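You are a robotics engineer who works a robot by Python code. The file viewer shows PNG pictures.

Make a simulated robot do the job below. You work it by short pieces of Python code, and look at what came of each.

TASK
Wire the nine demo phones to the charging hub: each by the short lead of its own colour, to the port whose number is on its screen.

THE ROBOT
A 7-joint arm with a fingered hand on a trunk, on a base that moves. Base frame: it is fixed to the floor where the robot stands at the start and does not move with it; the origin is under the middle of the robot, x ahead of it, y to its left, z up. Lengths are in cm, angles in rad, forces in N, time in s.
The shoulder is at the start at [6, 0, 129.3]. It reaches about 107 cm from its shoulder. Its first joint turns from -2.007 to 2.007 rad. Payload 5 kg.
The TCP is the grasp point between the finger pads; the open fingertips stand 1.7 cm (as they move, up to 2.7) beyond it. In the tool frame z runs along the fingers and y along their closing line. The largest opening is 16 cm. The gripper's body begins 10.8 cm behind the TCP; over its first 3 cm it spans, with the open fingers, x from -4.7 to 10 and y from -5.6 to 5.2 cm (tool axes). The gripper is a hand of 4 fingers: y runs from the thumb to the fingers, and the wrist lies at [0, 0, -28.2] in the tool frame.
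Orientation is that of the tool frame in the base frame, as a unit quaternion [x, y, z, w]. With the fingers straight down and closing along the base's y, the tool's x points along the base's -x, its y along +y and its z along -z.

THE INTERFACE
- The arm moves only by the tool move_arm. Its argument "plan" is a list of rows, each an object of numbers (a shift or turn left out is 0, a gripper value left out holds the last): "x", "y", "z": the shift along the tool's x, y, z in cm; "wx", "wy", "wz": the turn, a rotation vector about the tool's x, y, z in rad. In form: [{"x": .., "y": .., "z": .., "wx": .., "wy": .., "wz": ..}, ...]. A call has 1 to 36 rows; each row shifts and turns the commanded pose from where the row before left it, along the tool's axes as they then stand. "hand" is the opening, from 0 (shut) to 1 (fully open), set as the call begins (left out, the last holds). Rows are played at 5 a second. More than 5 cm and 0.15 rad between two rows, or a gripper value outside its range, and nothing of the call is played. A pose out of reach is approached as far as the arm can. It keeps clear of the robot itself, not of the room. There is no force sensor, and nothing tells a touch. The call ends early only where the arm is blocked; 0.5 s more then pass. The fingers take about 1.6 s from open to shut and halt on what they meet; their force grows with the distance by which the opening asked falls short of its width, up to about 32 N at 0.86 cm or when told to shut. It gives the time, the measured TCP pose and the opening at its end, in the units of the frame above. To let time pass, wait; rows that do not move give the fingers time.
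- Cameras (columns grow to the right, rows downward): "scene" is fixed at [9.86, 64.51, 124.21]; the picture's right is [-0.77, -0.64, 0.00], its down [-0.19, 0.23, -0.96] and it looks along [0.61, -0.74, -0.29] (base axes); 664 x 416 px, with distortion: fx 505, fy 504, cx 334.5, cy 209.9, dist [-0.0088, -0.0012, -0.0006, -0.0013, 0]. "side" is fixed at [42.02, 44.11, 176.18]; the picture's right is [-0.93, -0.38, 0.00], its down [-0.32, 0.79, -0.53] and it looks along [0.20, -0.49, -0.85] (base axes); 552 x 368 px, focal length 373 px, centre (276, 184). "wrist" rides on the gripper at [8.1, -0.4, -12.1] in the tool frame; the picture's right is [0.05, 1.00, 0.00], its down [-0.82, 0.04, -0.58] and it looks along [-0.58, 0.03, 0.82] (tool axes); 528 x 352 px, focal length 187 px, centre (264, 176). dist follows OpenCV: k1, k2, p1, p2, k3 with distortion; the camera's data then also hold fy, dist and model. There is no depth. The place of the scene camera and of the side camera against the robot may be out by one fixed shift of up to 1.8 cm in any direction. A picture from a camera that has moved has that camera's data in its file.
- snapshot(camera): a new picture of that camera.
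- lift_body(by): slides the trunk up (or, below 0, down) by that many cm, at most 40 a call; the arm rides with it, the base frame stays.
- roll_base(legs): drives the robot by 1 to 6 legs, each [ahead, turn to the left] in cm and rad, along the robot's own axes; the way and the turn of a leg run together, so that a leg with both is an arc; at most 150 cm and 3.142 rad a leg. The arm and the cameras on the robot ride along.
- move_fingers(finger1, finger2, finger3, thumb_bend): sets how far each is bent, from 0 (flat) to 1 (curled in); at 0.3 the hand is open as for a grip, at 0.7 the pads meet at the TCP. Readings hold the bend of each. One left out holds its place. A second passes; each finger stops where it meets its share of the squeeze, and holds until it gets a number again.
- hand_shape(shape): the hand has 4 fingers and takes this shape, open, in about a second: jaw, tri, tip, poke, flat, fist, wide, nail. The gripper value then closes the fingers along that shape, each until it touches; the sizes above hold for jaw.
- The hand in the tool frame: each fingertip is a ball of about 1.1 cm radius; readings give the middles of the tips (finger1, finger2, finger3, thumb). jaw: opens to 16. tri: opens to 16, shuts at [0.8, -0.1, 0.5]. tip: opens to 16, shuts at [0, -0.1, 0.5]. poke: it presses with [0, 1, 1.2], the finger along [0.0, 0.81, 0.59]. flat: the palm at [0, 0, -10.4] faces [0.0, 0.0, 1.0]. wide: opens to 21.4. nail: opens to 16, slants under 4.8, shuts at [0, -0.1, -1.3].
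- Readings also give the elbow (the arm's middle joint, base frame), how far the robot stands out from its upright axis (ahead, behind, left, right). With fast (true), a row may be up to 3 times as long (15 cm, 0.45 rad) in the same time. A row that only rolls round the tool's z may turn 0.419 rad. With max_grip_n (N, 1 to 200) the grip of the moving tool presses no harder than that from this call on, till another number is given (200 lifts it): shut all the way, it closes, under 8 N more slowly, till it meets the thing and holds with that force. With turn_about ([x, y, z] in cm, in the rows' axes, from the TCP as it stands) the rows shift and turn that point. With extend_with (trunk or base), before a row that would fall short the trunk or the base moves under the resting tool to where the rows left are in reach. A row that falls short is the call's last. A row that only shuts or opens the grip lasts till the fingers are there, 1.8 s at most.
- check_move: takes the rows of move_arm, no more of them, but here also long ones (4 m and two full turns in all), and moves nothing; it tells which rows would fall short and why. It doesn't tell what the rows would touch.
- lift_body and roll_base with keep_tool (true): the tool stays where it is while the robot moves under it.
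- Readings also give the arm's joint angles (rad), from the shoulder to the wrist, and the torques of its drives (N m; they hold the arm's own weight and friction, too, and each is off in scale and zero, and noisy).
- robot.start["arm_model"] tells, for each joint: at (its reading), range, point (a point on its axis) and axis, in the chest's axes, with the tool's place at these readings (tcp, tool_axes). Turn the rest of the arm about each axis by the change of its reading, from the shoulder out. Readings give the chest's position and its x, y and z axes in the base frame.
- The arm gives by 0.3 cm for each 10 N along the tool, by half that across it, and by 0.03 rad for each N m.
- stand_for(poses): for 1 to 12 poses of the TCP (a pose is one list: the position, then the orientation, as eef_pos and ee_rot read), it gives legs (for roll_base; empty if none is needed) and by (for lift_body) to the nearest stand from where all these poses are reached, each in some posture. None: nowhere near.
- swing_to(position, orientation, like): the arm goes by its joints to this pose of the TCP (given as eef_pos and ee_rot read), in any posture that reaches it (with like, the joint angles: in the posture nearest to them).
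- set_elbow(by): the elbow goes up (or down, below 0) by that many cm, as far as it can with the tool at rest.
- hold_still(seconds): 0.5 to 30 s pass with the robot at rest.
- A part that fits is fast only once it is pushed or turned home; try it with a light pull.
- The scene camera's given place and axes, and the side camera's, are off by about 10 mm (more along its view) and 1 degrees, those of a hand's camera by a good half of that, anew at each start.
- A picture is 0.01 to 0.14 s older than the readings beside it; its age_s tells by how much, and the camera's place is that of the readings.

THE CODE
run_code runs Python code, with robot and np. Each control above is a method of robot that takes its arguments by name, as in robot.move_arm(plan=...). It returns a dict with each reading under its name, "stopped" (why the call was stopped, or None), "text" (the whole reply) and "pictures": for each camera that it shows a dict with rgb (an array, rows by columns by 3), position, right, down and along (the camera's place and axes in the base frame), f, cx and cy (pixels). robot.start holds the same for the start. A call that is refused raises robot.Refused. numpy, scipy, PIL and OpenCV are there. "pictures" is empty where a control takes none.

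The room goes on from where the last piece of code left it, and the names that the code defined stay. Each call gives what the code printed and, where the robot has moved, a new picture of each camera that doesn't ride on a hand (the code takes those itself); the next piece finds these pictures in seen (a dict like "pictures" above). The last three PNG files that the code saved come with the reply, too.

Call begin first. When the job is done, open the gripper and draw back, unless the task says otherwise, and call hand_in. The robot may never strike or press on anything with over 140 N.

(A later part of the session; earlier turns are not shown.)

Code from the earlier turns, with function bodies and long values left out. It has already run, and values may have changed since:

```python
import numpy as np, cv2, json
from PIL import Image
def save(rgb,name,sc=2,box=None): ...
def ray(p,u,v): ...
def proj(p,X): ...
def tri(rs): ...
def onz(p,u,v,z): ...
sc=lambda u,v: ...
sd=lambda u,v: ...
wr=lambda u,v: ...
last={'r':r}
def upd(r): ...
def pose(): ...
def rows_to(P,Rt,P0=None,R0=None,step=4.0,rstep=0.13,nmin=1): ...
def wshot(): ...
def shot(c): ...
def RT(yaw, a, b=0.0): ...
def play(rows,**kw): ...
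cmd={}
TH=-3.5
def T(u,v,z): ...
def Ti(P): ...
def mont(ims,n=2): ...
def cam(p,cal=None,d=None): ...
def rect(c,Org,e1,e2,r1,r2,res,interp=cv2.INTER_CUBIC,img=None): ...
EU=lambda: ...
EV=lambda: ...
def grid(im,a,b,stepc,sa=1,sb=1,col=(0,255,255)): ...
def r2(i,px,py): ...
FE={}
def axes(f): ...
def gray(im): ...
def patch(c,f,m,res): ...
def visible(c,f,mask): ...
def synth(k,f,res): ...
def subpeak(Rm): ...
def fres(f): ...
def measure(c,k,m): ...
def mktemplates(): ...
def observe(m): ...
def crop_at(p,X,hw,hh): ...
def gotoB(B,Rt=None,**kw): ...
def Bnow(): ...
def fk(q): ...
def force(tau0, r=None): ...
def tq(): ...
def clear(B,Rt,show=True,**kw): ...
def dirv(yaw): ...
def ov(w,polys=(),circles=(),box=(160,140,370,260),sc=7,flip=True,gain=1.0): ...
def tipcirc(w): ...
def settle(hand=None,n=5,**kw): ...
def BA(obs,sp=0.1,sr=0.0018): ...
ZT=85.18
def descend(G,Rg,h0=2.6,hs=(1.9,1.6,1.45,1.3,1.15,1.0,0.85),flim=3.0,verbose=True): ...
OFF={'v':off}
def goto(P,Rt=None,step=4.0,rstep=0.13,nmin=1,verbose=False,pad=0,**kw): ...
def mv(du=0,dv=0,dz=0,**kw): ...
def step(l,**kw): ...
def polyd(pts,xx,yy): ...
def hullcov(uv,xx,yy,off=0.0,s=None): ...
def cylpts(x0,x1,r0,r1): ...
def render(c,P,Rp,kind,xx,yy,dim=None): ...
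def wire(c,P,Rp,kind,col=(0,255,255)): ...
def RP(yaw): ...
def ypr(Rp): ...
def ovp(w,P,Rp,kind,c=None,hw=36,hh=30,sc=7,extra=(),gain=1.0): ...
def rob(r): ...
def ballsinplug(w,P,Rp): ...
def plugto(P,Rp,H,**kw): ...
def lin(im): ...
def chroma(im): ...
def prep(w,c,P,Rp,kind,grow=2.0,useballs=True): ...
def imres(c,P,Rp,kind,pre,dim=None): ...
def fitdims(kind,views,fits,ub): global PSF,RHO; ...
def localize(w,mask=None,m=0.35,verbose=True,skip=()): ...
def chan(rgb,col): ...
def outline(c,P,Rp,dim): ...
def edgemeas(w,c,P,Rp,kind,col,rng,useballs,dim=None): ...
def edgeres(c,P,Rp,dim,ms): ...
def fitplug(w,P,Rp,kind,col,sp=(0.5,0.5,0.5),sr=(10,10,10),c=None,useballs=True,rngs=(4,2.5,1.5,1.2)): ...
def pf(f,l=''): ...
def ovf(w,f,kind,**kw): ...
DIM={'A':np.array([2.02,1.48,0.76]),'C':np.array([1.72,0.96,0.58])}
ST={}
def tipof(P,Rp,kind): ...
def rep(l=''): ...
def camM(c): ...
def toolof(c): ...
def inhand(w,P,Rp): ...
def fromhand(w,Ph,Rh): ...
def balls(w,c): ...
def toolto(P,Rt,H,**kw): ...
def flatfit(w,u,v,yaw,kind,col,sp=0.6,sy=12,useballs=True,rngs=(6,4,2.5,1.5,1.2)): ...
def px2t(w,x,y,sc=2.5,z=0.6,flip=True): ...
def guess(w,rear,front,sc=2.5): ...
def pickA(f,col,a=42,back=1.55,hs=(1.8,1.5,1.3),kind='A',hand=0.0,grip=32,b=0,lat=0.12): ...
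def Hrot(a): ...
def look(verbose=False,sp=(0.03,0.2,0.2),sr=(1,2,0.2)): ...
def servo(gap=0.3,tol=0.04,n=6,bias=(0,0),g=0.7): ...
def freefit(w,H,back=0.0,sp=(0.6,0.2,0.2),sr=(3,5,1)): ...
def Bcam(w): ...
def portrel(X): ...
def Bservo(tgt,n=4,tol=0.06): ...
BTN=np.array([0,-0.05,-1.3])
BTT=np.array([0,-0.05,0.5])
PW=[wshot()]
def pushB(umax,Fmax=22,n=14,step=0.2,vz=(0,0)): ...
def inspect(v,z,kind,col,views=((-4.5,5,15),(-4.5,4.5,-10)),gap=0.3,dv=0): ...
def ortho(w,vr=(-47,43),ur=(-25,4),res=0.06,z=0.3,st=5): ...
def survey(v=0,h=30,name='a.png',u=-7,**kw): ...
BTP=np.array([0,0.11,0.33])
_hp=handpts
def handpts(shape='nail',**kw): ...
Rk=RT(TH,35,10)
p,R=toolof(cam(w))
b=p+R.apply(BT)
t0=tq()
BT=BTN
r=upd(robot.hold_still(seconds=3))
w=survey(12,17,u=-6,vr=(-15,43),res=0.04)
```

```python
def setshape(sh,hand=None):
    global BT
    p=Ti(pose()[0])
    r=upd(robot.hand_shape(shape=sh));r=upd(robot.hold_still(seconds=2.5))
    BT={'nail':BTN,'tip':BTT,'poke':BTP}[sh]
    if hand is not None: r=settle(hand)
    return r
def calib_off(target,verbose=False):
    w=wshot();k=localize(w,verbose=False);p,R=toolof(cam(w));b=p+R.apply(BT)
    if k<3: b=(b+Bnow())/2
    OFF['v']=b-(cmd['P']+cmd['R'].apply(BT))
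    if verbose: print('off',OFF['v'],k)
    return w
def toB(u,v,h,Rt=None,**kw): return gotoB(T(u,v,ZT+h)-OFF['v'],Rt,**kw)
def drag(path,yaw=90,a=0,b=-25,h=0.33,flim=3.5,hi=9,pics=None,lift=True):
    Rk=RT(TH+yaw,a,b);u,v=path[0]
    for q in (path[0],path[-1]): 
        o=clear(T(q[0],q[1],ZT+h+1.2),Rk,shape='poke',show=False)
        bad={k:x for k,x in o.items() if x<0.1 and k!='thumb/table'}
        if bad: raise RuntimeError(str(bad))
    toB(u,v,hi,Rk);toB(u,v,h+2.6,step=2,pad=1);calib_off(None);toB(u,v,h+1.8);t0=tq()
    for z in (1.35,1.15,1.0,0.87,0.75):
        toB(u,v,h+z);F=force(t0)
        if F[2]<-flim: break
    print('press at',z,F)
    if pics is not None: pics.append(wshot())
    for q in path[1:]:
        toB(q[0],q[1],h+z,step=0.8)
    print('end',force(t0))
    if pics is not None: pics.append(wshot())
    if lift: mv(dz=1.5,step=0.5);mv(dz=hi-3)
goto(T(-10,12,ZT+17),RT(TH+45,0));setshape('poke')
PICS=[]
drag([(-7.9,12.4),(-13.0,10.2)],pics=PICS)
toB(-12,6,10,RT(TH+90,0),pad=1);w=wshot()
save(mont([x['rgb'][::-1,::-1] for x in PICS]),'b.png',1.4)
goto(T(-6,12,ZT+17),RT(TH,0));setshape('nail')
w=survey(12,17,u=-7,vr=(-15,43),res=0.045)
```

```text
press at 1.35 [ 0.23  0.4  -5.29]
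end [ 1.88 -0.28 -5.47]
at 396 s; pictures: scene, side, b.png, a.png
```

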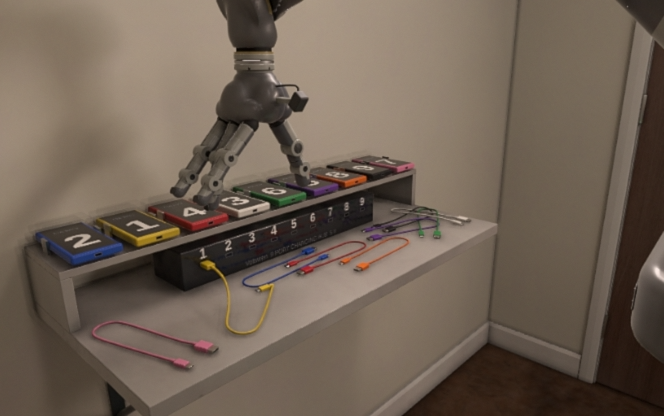

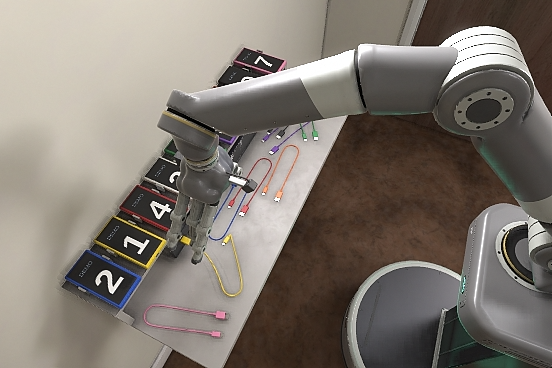

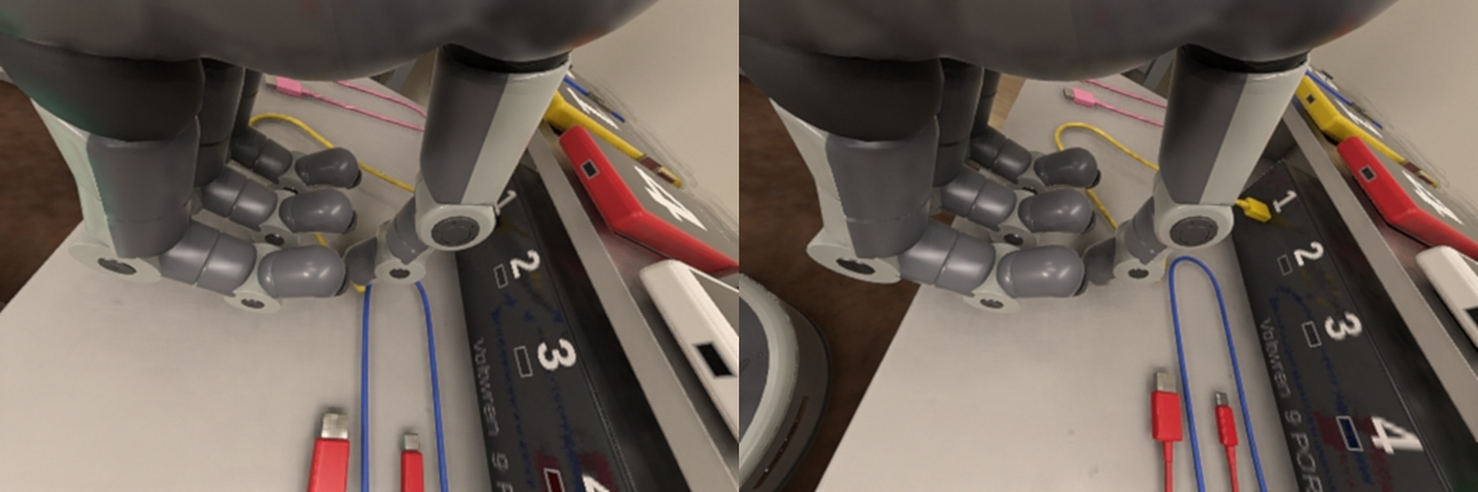

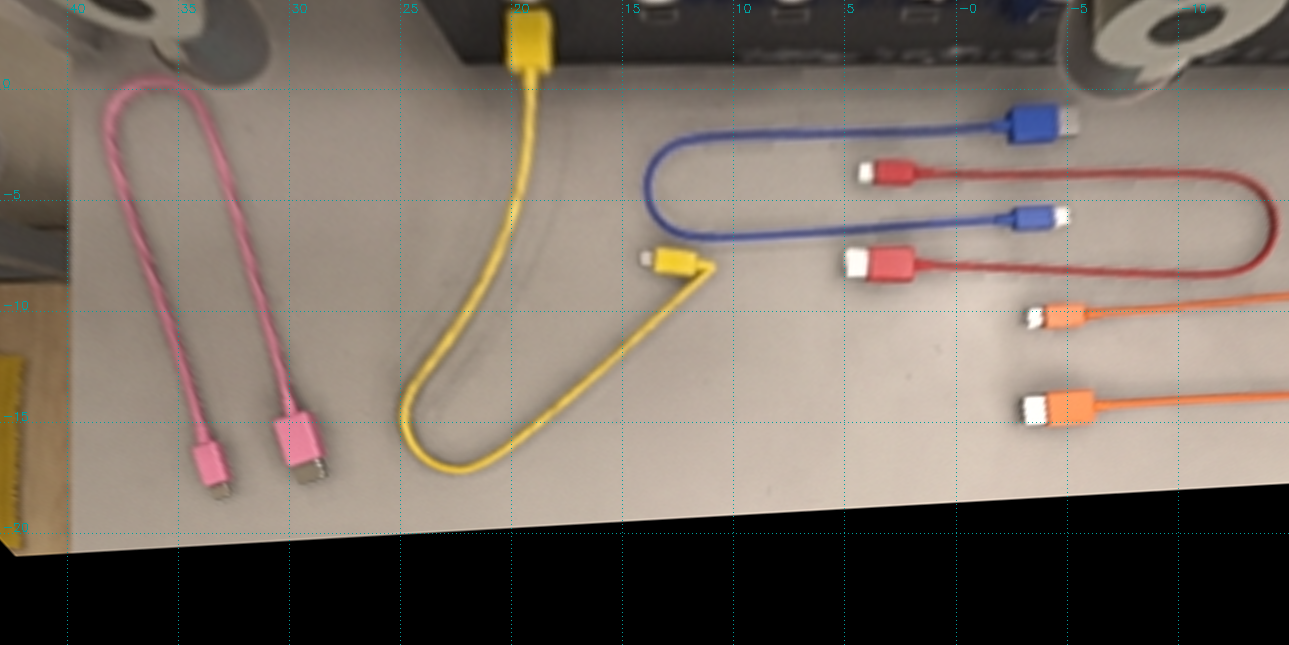

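```python
def drag(path,yaw=90,a=0,b=-25,h=0.33,pen=0.4,hi=9,pics=None,lift=True):
    Rk=RT(TH+yaw,a,b);u,v=path[0]
    for q in (path[0],path[-1]): 
        o=clear(T(q[0],q[1],ZT+h+1.2),Rk,shape='poke',show=False)
        bad={k:x for k,x in o.items() if x<0.1 and k!='thumb/table'}
        if bad: raise RuntimeError(str(bad))
    toB(u,v,hi,Rk);toB(u,v,h+2.6,step=2,pad=1);calib_off(None);toB(u,v,h+1.8);w=calib_off(None);t0=tq()
    z=h+1.2-pen
    toB(u,v,z,step=0.4,pad=1)
    def note():
        w=wshot();k=localize(w,verbose=False);p,R=toolof(cam(w));print('thumb',Ti(p+R.apply(w['tips'][3]))-[0,0,ZT],k,'F',force(t0))
        if pics is not None: pics.append(w)
    note()
    for q in path[1:]:
        toB(q[0],q[1],z,step=0.7)
    note()
    if lift: mv(dz=1.5,step=0.5);mv(dz=hi-3)
goto(T(-10,12,ZT+17),RT(TH+45,0));setshape('poke')
PICS=[]
drag([(-10.4,13.8),(-15.0,13.0)],pics=PICS)
save(mont([x['rgb'][::-1,::-1] for x in PICS]),'b.png',1.4)
goto(T(-6,12,ZT+17),RT(TH,0));setshape('nail')
w=survey(12,17,u=-8,vr=(-15,43),res=0.045)
```

```text
thumb [-10.31  13.86   1.56] 7 F [-2.25 -1.85 -6.65]
thumb [-14.86  13.04   1.57] 7 F [ -1.35  -1.05 -15.55]
at 417 s; pictures: scene, side, b.png, a.png
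```

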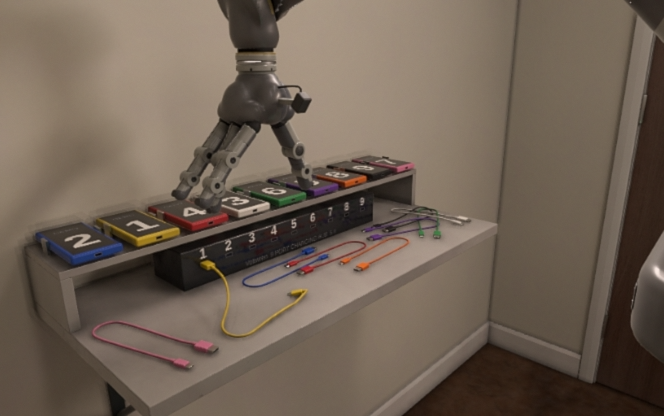

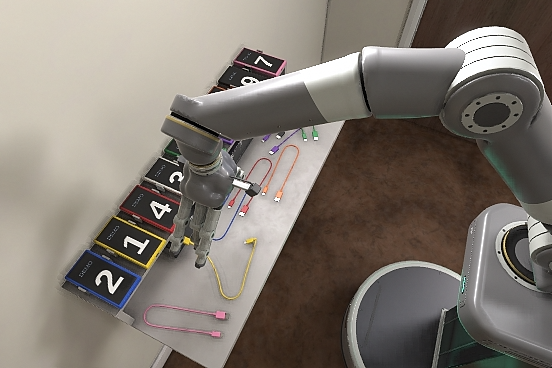

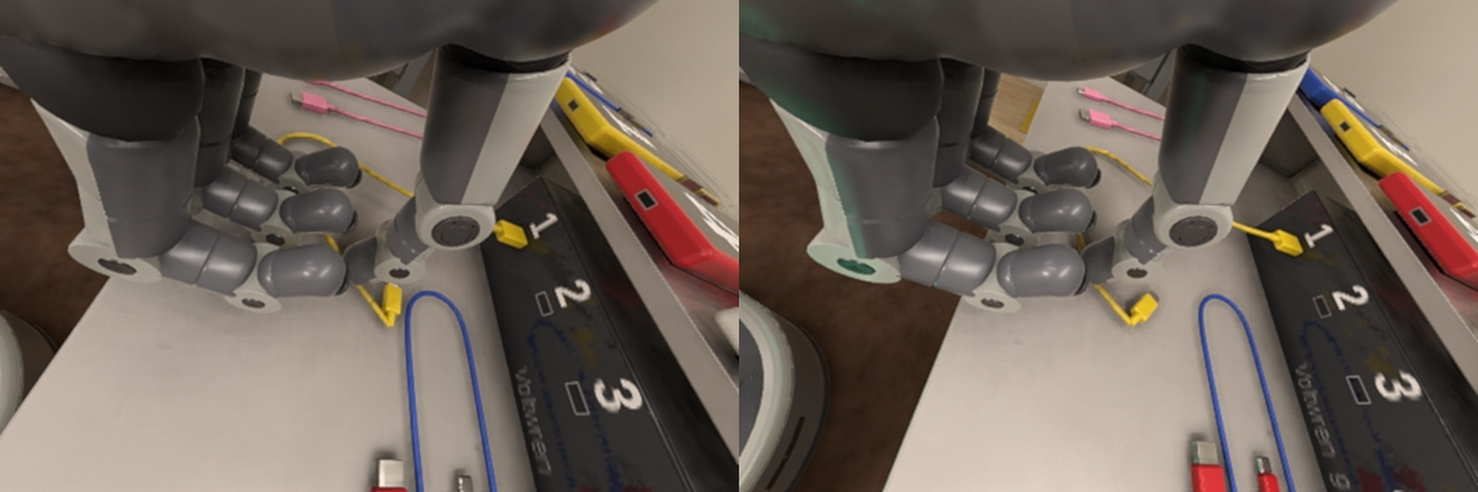

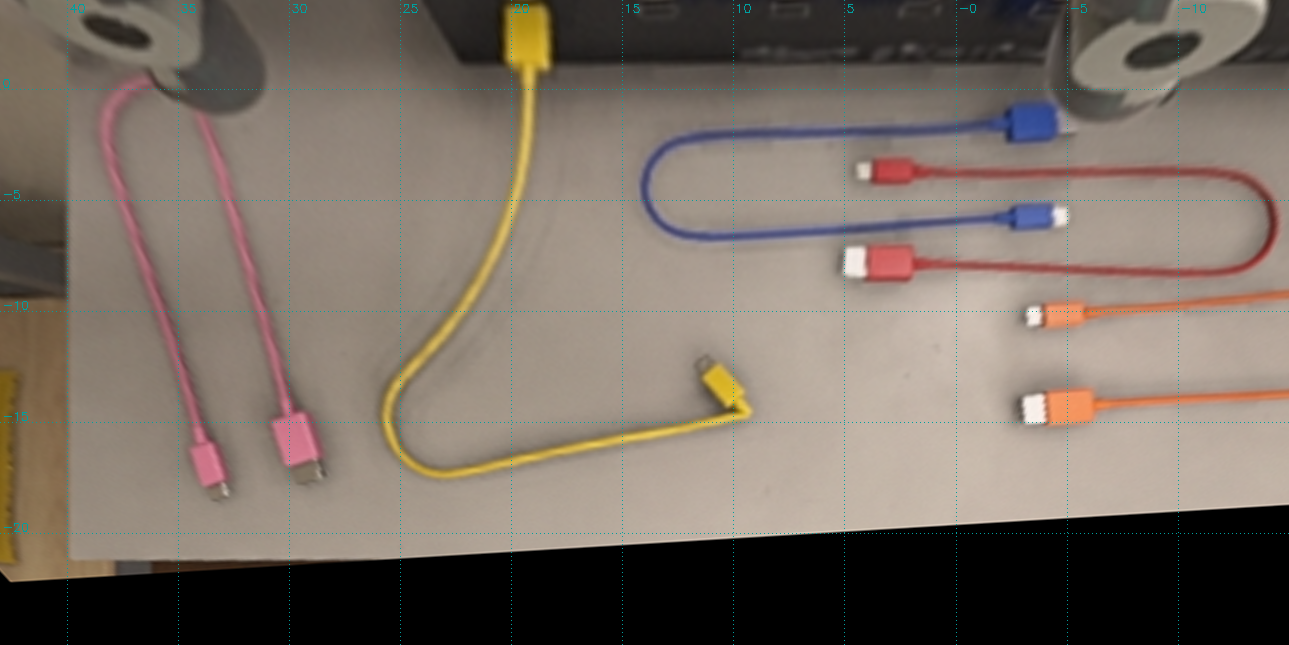

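```python
def hover(u,v,yaw,kind,col,h=4.5,a=5,hand=None,back=0.0,hi=12):
    # look at a plug that lies flat, from just above and behind
    d=dirv(yaw);P=T(u,v,0)-back*d
    p=Ti(Bnow())
    if np.hypot(p[0]-u,p[1]-v)>3: gotoB(P+[0,0,ZT+hi],RT(TH+yaw,a),**({} if hand is None else dict(hand=hand)))
    if hand is not None: settle(hand)
    gotoB(P+[0,0,ZT+h]-OFF['v'],RT(TH+yaw,a),step=2.5,pad=1)
    w=calib_off(None)
    f=flatfit(w,u,v,yaw,kind,col);f=flatfit(w,*Ti(f[0])[:2],ypr(f[1])[0],kind,col,rngs=(2.5,1.5,1.2));pf(f,'hover')
    return w,f
w,f=hover(-13.3,10.5,40,'C','yellow',hand=0.14)
print(last['r']['fingertips'])
Image.fromarray(ovf(w,f,'C',hw=50,hh=40,sc=7)).save('a.png')
```

```text
hover [-13.29  10.37  85.47] [40.05 -0.   -0.  ] rms 0.18 n 38 dx [ 0.  -0.   0.  -0.   0.   0.2]
[[3.0, 12.5, -1.44], [0.01, 2.1, -1.13], [-3.07, 12.29, -1.3], [-0.08, -2.41, -1.33]]
at 424 s; pictures: scene, side, a.png
```

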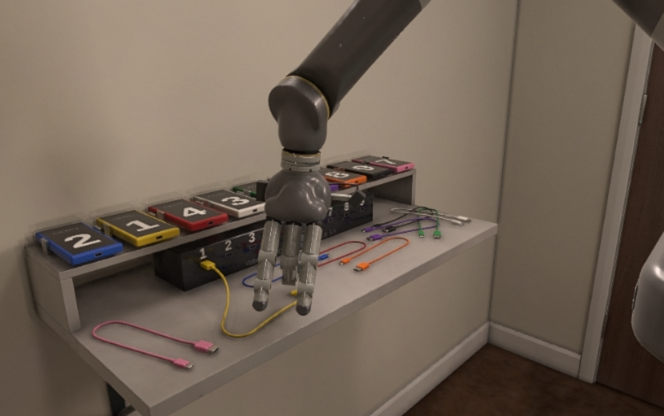

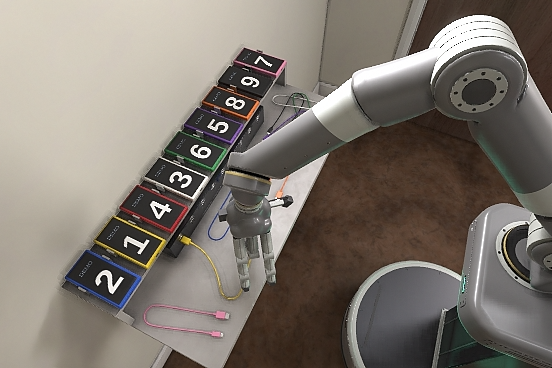

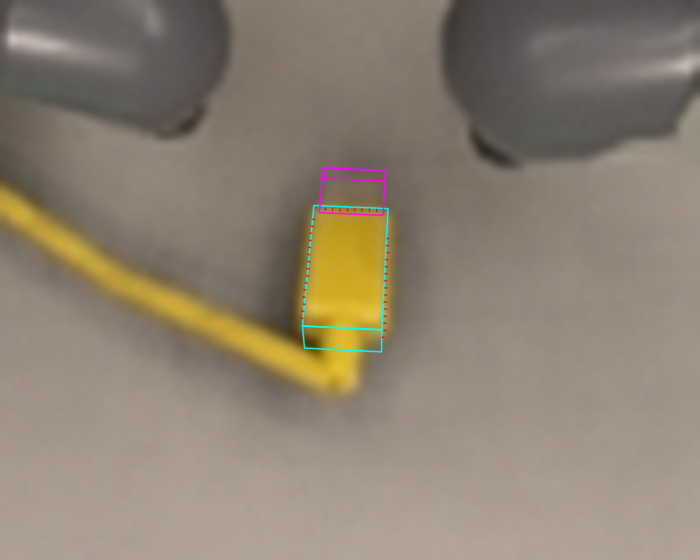

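```python
def grasp(f,kind,col,a,back,h=1.25,b=0.0,lat=0.2,grip=32,hand=None,lift=2.4,close=True,sr=(4,8,2)):
    Pp,Rp=f[0],f[1];yaw=ypr(Rp)[0];Rg=RT(TH+yaw,a,b)
    G=Pp-back*dirv(yaw)+lat*dirv(yaw+90);G[2]=ZT
    if hand is not None: settle(hand)
    gotoB(G+[0,0,3.5]-OFF['v'],Rg,step=2);gotoB(G+[0,0,2.2]-OFF['v'],Rg,pad=1)
    w=calib_off(None)
    # sideways from the picture, along and height from the arm and the marks
    f1=fitplug(w,Pp,Rp,kind,col,sp=(0.08 if a>30 else 0.3,0.3,0.1 if a>30 else 0.02),sr=(0.1,0.1,0.5),rngs=(4,2.5,1.5));pf(f1,'near')
    G=G+(f1[0]-Pp)*[1,1,0]
    t0=tq();gotoB(G+[0,0,h+0.3]-OFF['v'],Rg,step=0.5);gotoB(G+[0,0,h]-OFF['v'],Rg,pad=1)
    w0=wshot();k=localize(w0,verbose=False)
    f0=fitplug(w0,f1[0],Rp,kind,col,sp=(0.08 if a>30 else 0.2,0.2,0.1 if a>30 else 0.05),sr=(0.1,0.1,0.5),rngs=(3,2,1.2));pf(f0,'open');print('  balls',ballsinplug(w0,*f0[:2]).round(2).tolist(),'F',force(t0),k)
    ims=[ovf(w0,f0,kind)];H=(inhand(w0,*f0[:2])[0],RT(0,a,b).inv())
    if close:
        r=settle(0.0,max_grip_n=grip);print('  tips',r['fingertips'],r['gripper_width'],'F',force(t0))
        w1=wshot();mv(dz=lift,step=0.8,pad=1);w2=wshot()
        for x in (w1,w2):
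            P,Rq=fromhand(x,*H);f=fitplug(x,P,Rq,kind,col,sp=(0.1,0.3,0.1),sr=sr,rngs=(4,2.5,1.5,1.2));pf(f,'held');ims.append(ovf(x,f,kind))
        print('  balls',ballsinplug(x,*f[:2]).round(2).tolist(),last['r']['fingertips'])
        H=inhand(x,*f[:2])
    Image.fromarray(mont(ims,3)).save('a.png')
    return H
H=grasp(f,'C','yellow',12,0.25,h=1.2,b=0.5,hand=0.115)
```

```text
near [-13.36  10.35  85.47] [39.93 -0.   -0.  ] rms 0.35 n 39 dx [-0.08  0.03  0.   -0.    0.   -0.12]
open [-13.19  10.38  85.49] [40.17  0.   -0.  ] rms 0.41 n 31 dx [ 0.16 -0.08  0.02 -0.   -0.    0.12]
  balls [[-0.32, 2.45, 0.85], [-0.43, -1.59, 1.04]] F [-0.59 -0.89 -2.59] 3
  tips [[3.02, 9.69, 0.39], [-0.03, 1.18, -1.24], [-3.0, 10.19, 0.16], [0.02, -1.56, -1.31]] 0.2 F [ 1.07 -0.32 -5.01]
held [-13.49  10.89  85.5 ] [39.83 -0.1  -0.2 ] rms 0.58 n 10 dx [-0.03  0.43 -0.01 -0.5   0.06 -0.38]
held [-13.19  10.33  87.8 ] [40.01 -0.15  0.06] rms 9 n 0 dx [0. 0. 0. 0. 0. 0.]
  balls [[-0.44, 1.04, 1.16], [-0.44, -0.56, 0.94]] [[2.98, 9.4, 0.51], [-0.01, 0.52, -1.49], [-3.03, 9.4, 0.46], [0.03, -1.09, -1.29]]
at 436 s; pictures: scene, side, a.png
```

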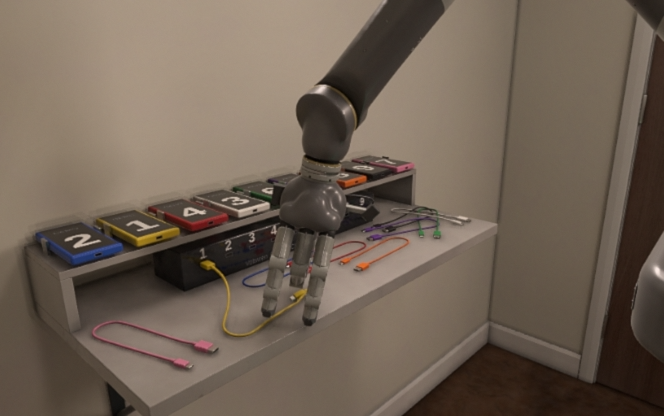

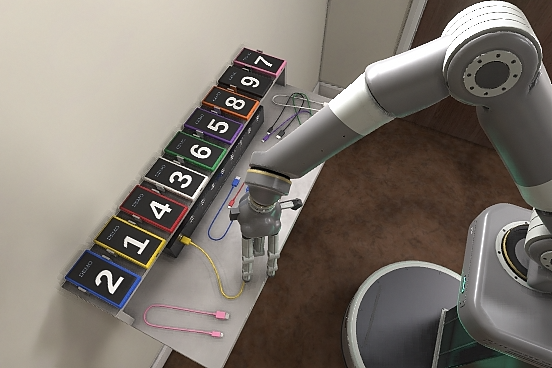

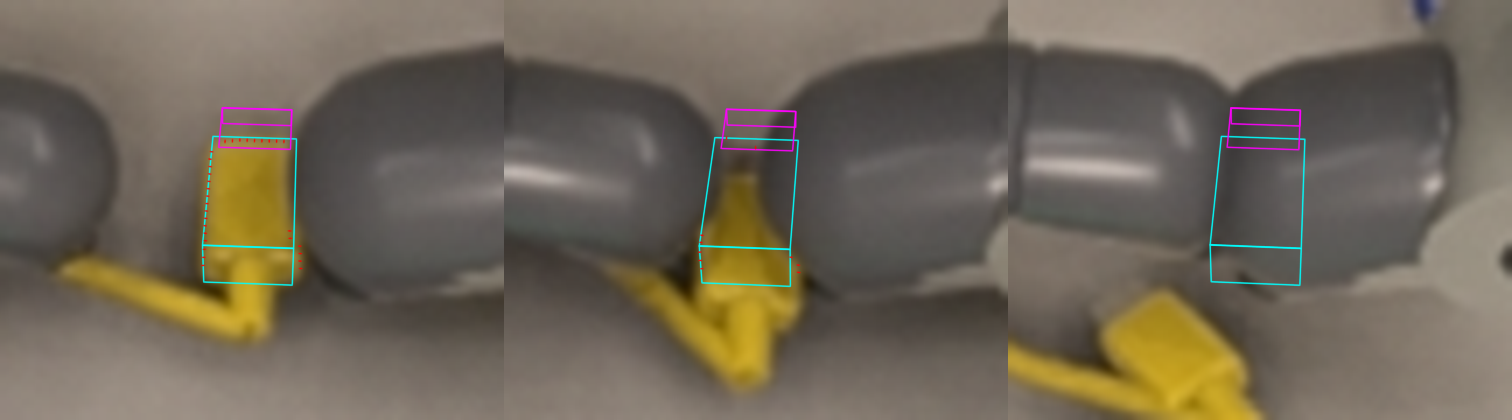

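```python
mv(dz=3);settle(0.14)
toB(-12.5,11,6.5,RT(TH+50,0),pad=1);w=calib_off(None)
Image.fromarray(ortho(w,vr=(2,28),ur=(-23,-6),res=0.02,z=0.4,st=1)).save('a.png')
```

```text
at 441 s; pictures: scene, side, a.png
```

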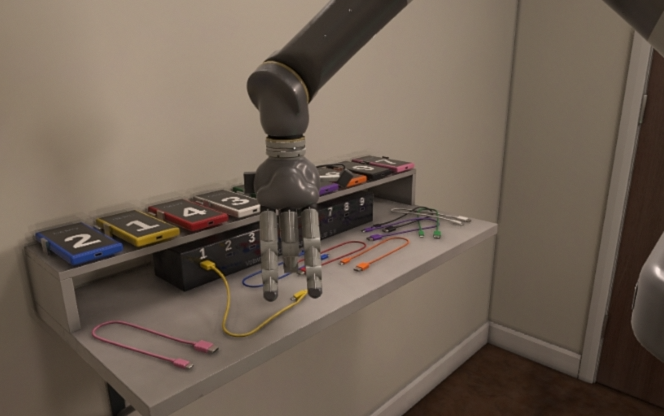

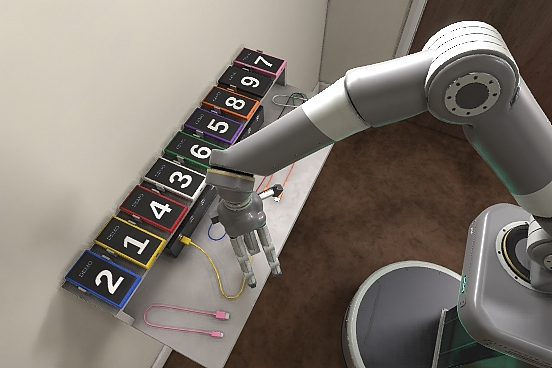

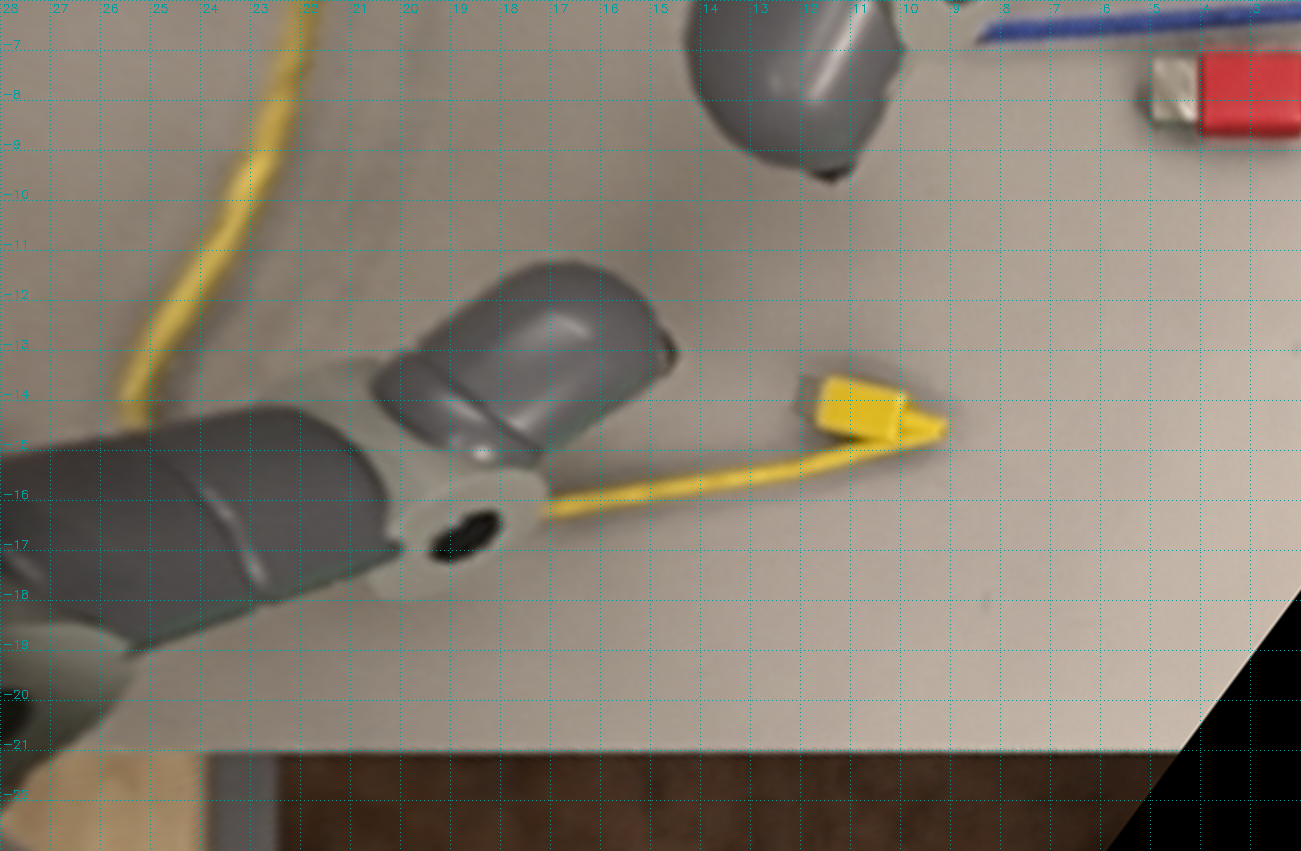

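```python
goto(T(-12,11,ZT+12));setshape('poke')
J=np.array([-14.55,9.2])
pol=lambda r,t:(J[0]+r*np.cos(np.radians(t)),J[1]+r*np.sin(np.radians(t)))
path=[pol(4.3,91),pol(3.6,86),pol(2.9,72),pol(2.5,55),pol(2.3,35),pol(2.3,15),pol(2.3,-5)]
PICS=[]
drag(path,yaw=50,h=0.0,pen=-0.08,pics=PICS)
save(mont([x['rgb'][::-1,::-1] for x in PICS]),'b.png',1.4)
toB(-8,11,10,RT(TH,0),pad=1);w=calib_off(None)
Image.fromarray(ortho(w,vr=(0,28),ur=(-22,-6),res=0.03,z=0.4,st=2)).save('a.png')
```

```text
thumb [-14.41  13.48   1.28] 8 F [ 0.8  -0.03 -4.22]
thumb [-12.01   8.95   1.3 ] 7 F [ 0.56 -1.94 -6.41]
at 459 s; pictures: scene, side, b.png, a.png
```

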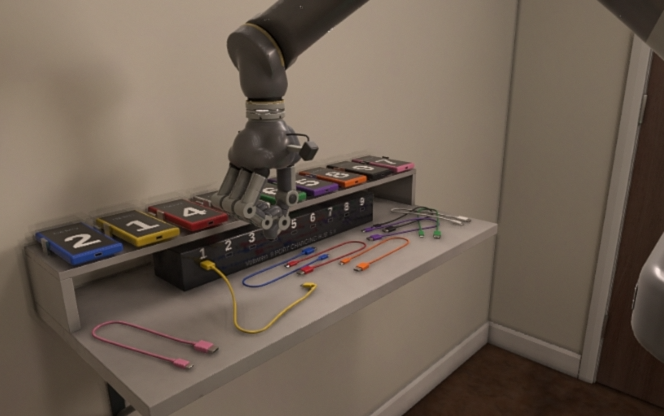

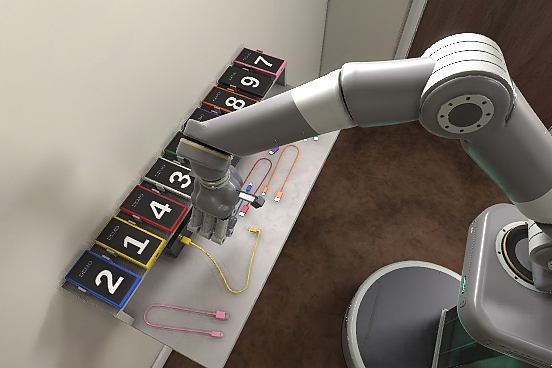

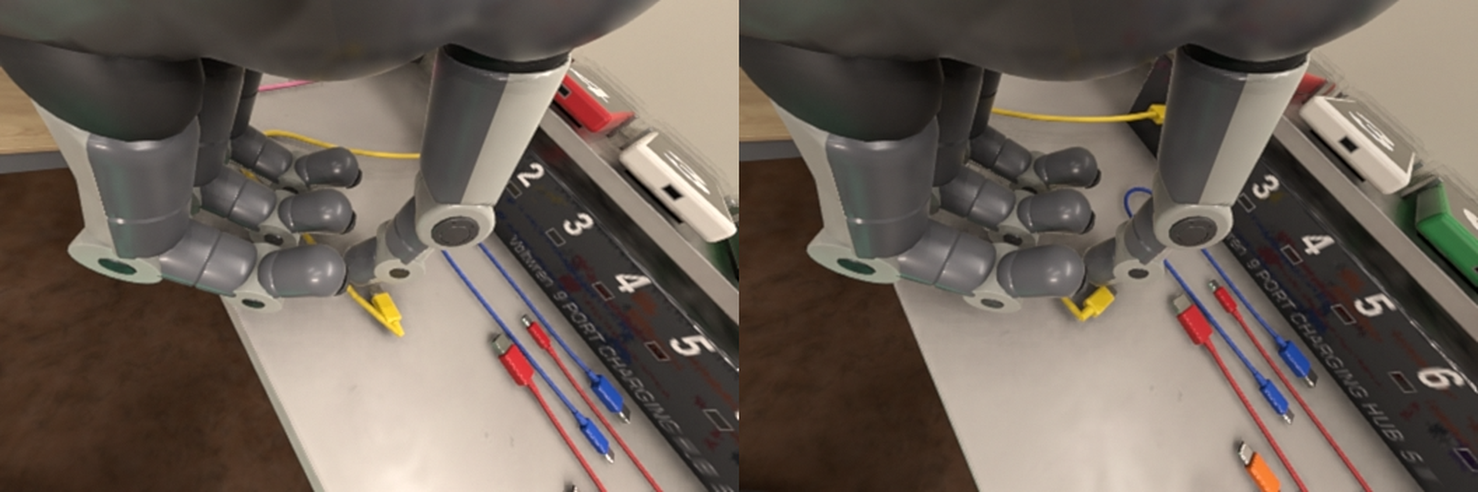

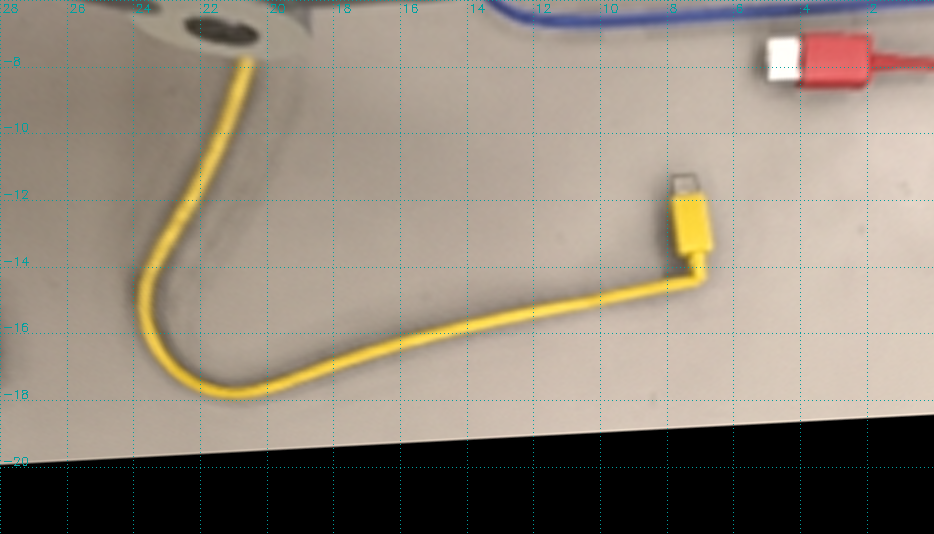

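```python
goto(T(-10,8,ZT+13));setshape('nail',0.12)
w,f=hover(-12.7,7.3,8,'C','yellow')
H=grasp(f,'C','yellow',12,0.2,h=1.2,b=1.5,grip=5,lat=0.15)
```

```text
hover [-12.79   7.26  85.47] [ 3.71  0.   -0.  ] rms 0.18 n 36 dx [-0.   -0.    0.   -0.   -0.   -0.08]
near [-12.88   7.25  85.47] [ 3.85 -0.   -0.01] rms 0.31 n 41 dx [-0.1  -0.    0.   -0.    0.    0.14]
open [-12.85   7.26  85.48] [ 3.86  0.   -0.  ] rms 0.3 n 39 dx [ 0.04  0.    0.01 -0.   -0.    0.15]
  balls [[-0.25, 2.27, 0.99], [-0.27, -2.08, 1.03]] F [-2.11 -0.31  1.65] 8
  tips [[3.01, 11.73, -0.81], [0.08, 1.14, -1.05], [-2.97, 10.15, 0.12], [0.01, -1.56, -1.48]] 0.24 F [ 0.48 -2.51 -3.92]
held [-12.84   7.33  85.52] [ 3.46 -0.64 -0.62] rms 0.27 n 14 dx [-0.02  0.02  0.01 -1.48  0.45 -0.2 ]
held [-12.81   7.39  87.86] [ 3.51 -2.34 -1.72] rms 0.25 n 13 dx [-0.    0.01  0.01 -1.77  2.27  0.01]
  balls [[-0.31, 1.24, 0.99], [-0.26, -1.43, 0.91]] [[2.98, 10.85, -0.33], [0.04, 1.08, -1.24], [-3.06, 10.86, -0.32], [-0.02, -1.59, -1.3]]
at 478 s; pictures: scene, side, a.png
```

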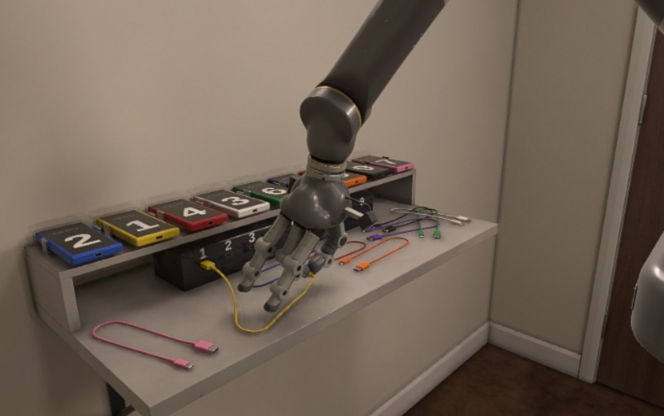

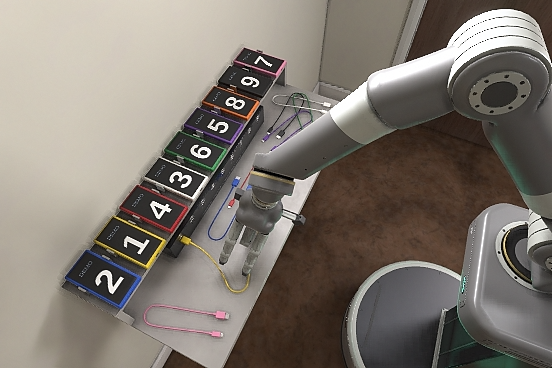

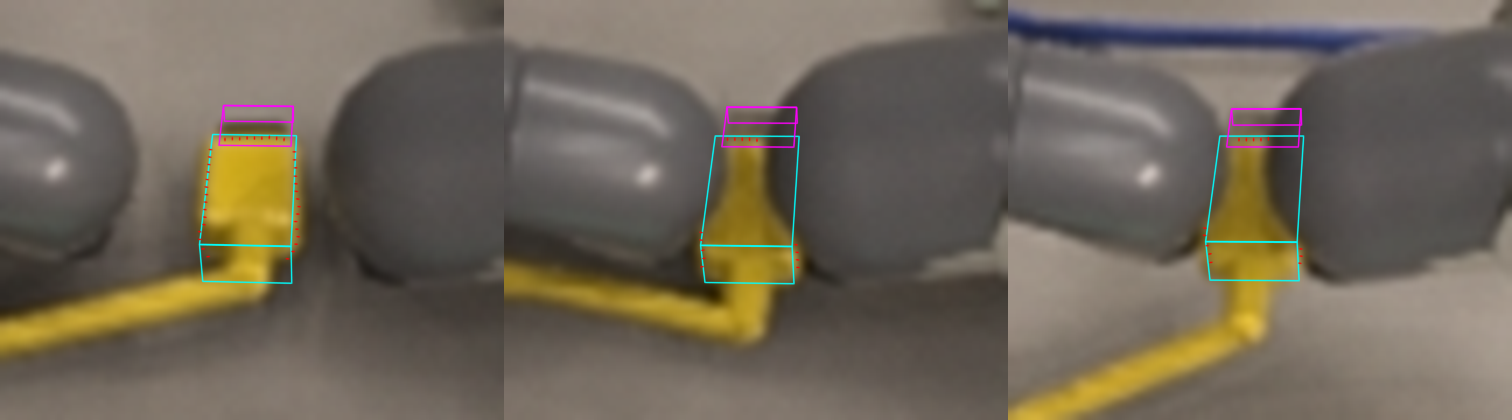

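```python
w=wshot();localize(w,verbose=False);ims=[ov(w,box=(240,135,290,190),sc=8)]
r=settle(0.0,max_grip_n=32);print(r['fingertips'])
w=wshot();ims.append(ov(w,box=(240,135,290,190),sc=8))
r=upd(robot.move_fingers(finger1=0.0,finger3=0.0));r=upd(robot.hold_still(seconds=1.5));print(r['fingertips'])
w=wshot();ims.append(ov(w,box=(240,135,290,190),sc=8))
H=(H[0],RT(0,12,1.5).inv())
ST.update(kind='C',col='yellow',port=FE['Pyellow']['X'],H=H,skip=('Pyellow','HP1'));ST.pop('t0',None)
Rt=RP(0)*H[1].inv();clear(ST['port']-0.86*EU()-Rt.apply(H[0]-BT),Rt,half=1.3)
plugto(T(-11,10,96.5),RP(0),H,step=2)
plugto(T(-5,25.7,96),RP(0),H,step=2)
plugto(T(-1.8,25.7,95.8),RP(0),H,step=1,pad=2)
look(True);rep()
w=ST['w'];ims.append(ov(w,box=(240,135,290,190),sc=8))
Image.fromarray(mont(ims,4)).save('b.png')
Image.fromarray(ovf(ST['w'],ST['f'],'C',hw=70,hh=50,sc=8)).save('a.png')
```

```text
[[3.01, 9.54, 0.39], [-0.06, 1.03, -1.11], [-2.97, 9.51, 0.43], [-0.02, -1.59, -1.3]]
[[3.06, 12.53, -1.49], [-0.06, 1.03, -1.11], [-2.97, 12.63, -1.67], [-0.02, -1.59, -1.3]]
clear {'thumb/phones': -0.02, 'f2/phones': 0.14, 'f3/phones': 0.45, 'thumb/shelf': 1.25, 'f2/shelf': 1.37}
loc ['H1', 'H2', 'HP2', 'Dyellow', 'H3', 'H4', 'Pwhite', 'Dwhite'] rms 0.12 d [ 0.02 -0.05  0.04] [-0.04  0.07 -0.05]
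 tip-port [-1.589, -0.133, 0.458] ypr [-0.22  0.32 -0.14] dx [-0.    0.01 -0.01 -0.15 -0.02 -0.  ] rms 0.47 n 14 8 F
at 487 s; pictures: scene, side, b.png, a.png
```

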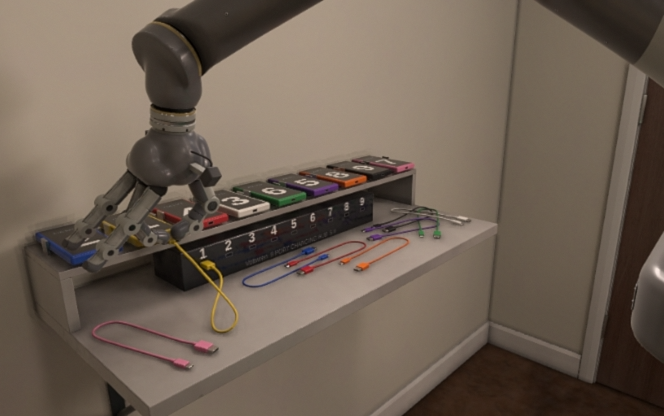

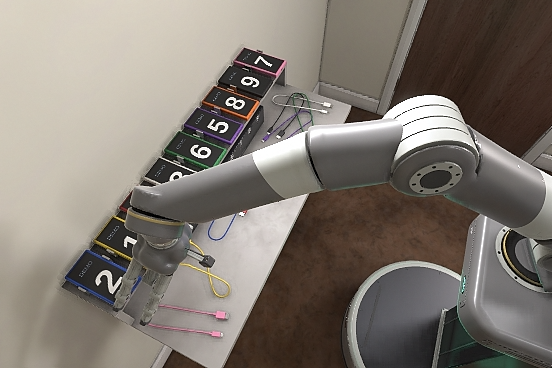

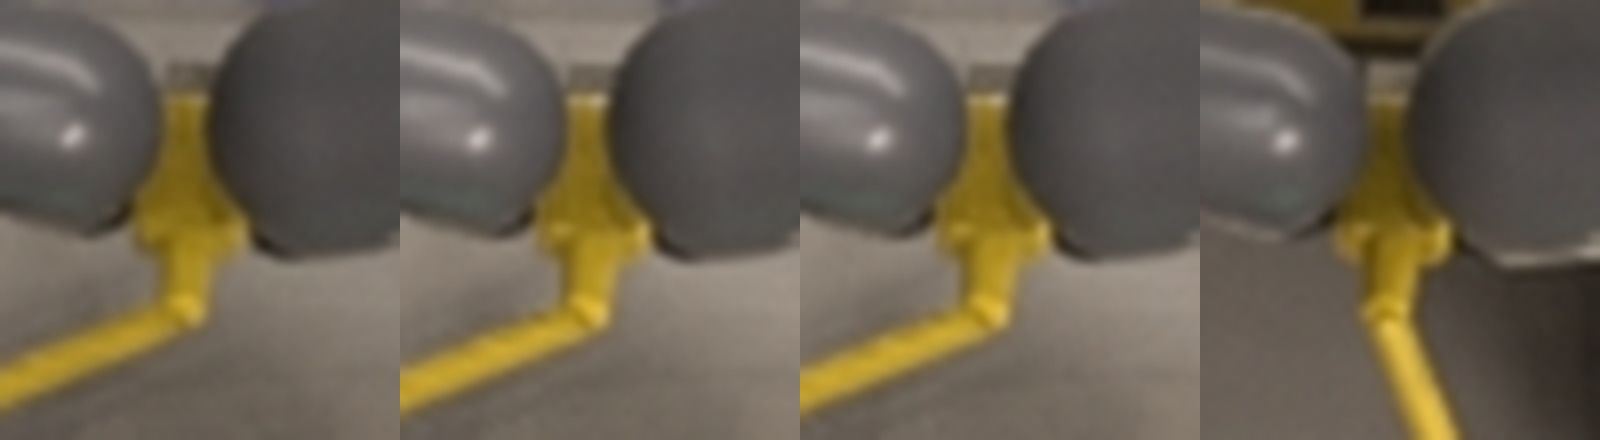

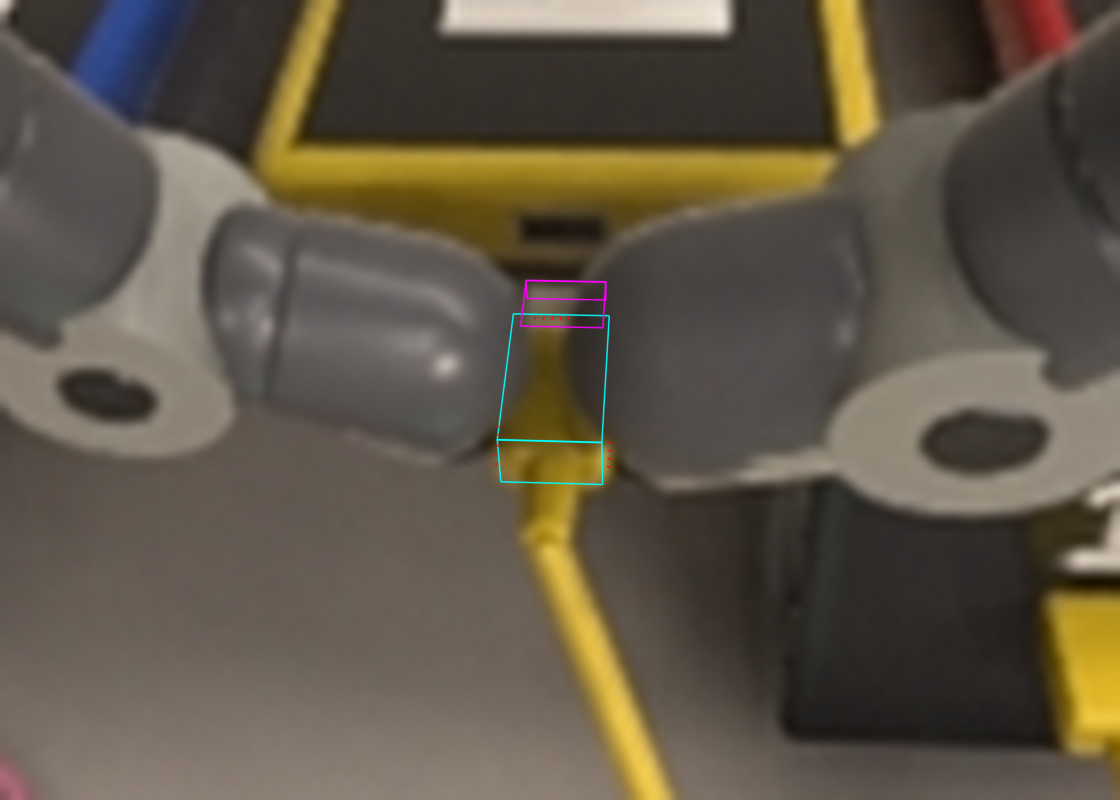

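```python
def setref(w):
    P,Rq=fromhand(w,*ST['H']);c=cam(w);d=DIM[ST['kind']]
    u,v=np.round(proj(c,P+Rq.apply([-d[0]/2-0.15,0,0]))).astype(int);hw=7 if ST['kind']=='C' else 10
    ST['ref']=(u,v,hw,np.sqrt(np.abs(chan(w['rgb'],ST['col']))+0.01).astype(np.float32)[v-6:v+7,u-hw:u+hw+1])
    ST['pxcm']=(proj(c,P+Rq.apply([-d[0]/2-1,0,0]))-proj(c,P+Rq.apply([-d[0]/2,0,0])))[1]
def slip(w):
    u,v,hw,tm=ST['ref'];im=np.sqrt(np.abs(chan(w['rgb'],ST['col']))+0.01).astype(np.float32)
    pk=subpeak(cv2.matchTemplate(im[v-6-12:v+7+12,u-hw-5:u+hw+6],tm,cv2.TM_CCOEFF_NORMED))
    return np.array([np.nan]*3) if pk is None else np.array(pk)
def lookf():
    w=wshot();n=localize(w,verbose=False,skip=ST.get('skip',()))
    P,Rq=fromhand(w,*ST['H']);e=portrel(tipof(P,Rq,ST['kind']));ST.update(w=w,e=e,nloc=n,f=(P,Rq,dict(ms=[])));return w,e
def servof(gap=0.3,tol=0.04,n=7,bias=(0,0),g=0.7):
    for i in range(n):
        w,e=lookf();d=np.array([-gap,bias[0],bias[1]])-e
        if (abs(d[0])<0.15 and np.abs(d[1:]).max()<tol) or i==n-1: break
        k=1 if np.abs(d[1:]).max()>0.2 else g
        mv(d[0] if abs(d[0])>0.08 else 0,k*d[1],k*d[2],step=1.0,pad=1)
    print('servo',i,e.round(3).tolist(),'ypr',ypr(ST['f'][1]),'nloc',ST['nloc'],'slip px',slip(w))
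def push1(emax,step=0.13,n=14,bias=(0,0),maxslip=0.45,Fmax=14):
    ST['t0']=tq();PW.clear();PW.append(ST['w'])
    for i in range(n):
        e=ST['e'];c=np.clip(0.5*(np.array(bias)-e[1:]),-0.08,0.08)
        mv(step,*c);w,e=lookf();s_=slip(w);F=force(ST['t0']);sl=s_[1]/ST['pxcm'];PW.append(w)
        print(i,'e',e,'slip px',s_,'cm %.2f'%sl,'-> depth %.2f'%(e[0]-sl),'F',F,ST['nloc'])
        if e[0]>emax or not sl<maxslip or F[0]>Fmax: break
    Image.fromarray(mont([ov(x,box=(238,130,296,196),sc=5,gain=1.3) for x in PW[:-1][::max(1,len(PW)//4)][:4]+PW[-1:]],5)).save('a.png')
ST['H']=(inhand(ST['w'],*ST['f'][:2])[0],H[1]);setref(ST['w']);print(ST['pxcm'])
servof(0.35)
push1(0.85)
```

```text
-10.567657624202013
servo 6 [-0.326, -0.025, 0.006] ypr [-0.26  0.3   0.04] nloc 8 slip px [ 0.1  -0.03  1.  ]
0 e [-0.27 -0.06  0.02] slip px [ 0.11 -0.04  1.  ] cm 0.00 -> depth -0.28 F [ 0.29 -0.48  1.39] 8
1 e [-0.24 -0.02 -0.07] slip px [ 0.07 -0.06  1.  ] cm 0.01 -> depth -0.25 F [ 2.62 -0.08  0.88] 8
2 e [-0.24 -0.02 -0.05] slip px [ 0.08 -0.07  1.  ] cm 0.01 -> depth -0.25 F [ 5.26  0.26 -1.18] 8
3 e [-0.24 -0.02 -0.06] slip px [ 0.09 -0.08  1.  ] cm 0.01 -> depth -0.24 F [ 6.44  1.37 -1.19] 8
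4 e [-0.07 -0.01 -0.03] slip px [ 0.18 -1.63  0.97] cm 0.15 -> depth -0.22 F [ 3.19 -0.18  0.65] 8
5 e [ 0.18  0.01 -0.02] slip px [ 0.33 -3.83  0.93] cm 0.36 -> depth -0.18 F [1.55 0.26 1.3 ] 8
6 e [0.19 0.05 0.01] slip px [ 0.13 -3.89  0.94] cm 0.37 -> depth -0.18 F [6.67 0.86 0.94] 8
7 e [ 0.46  0.1  -0.01] slip px [ 0.42 -6.53  0.89] cm 0.62 -> depth -0.16 F [2.08 0.45 0.85] 7
at 495 s; pictures: scene, side, a.png
```

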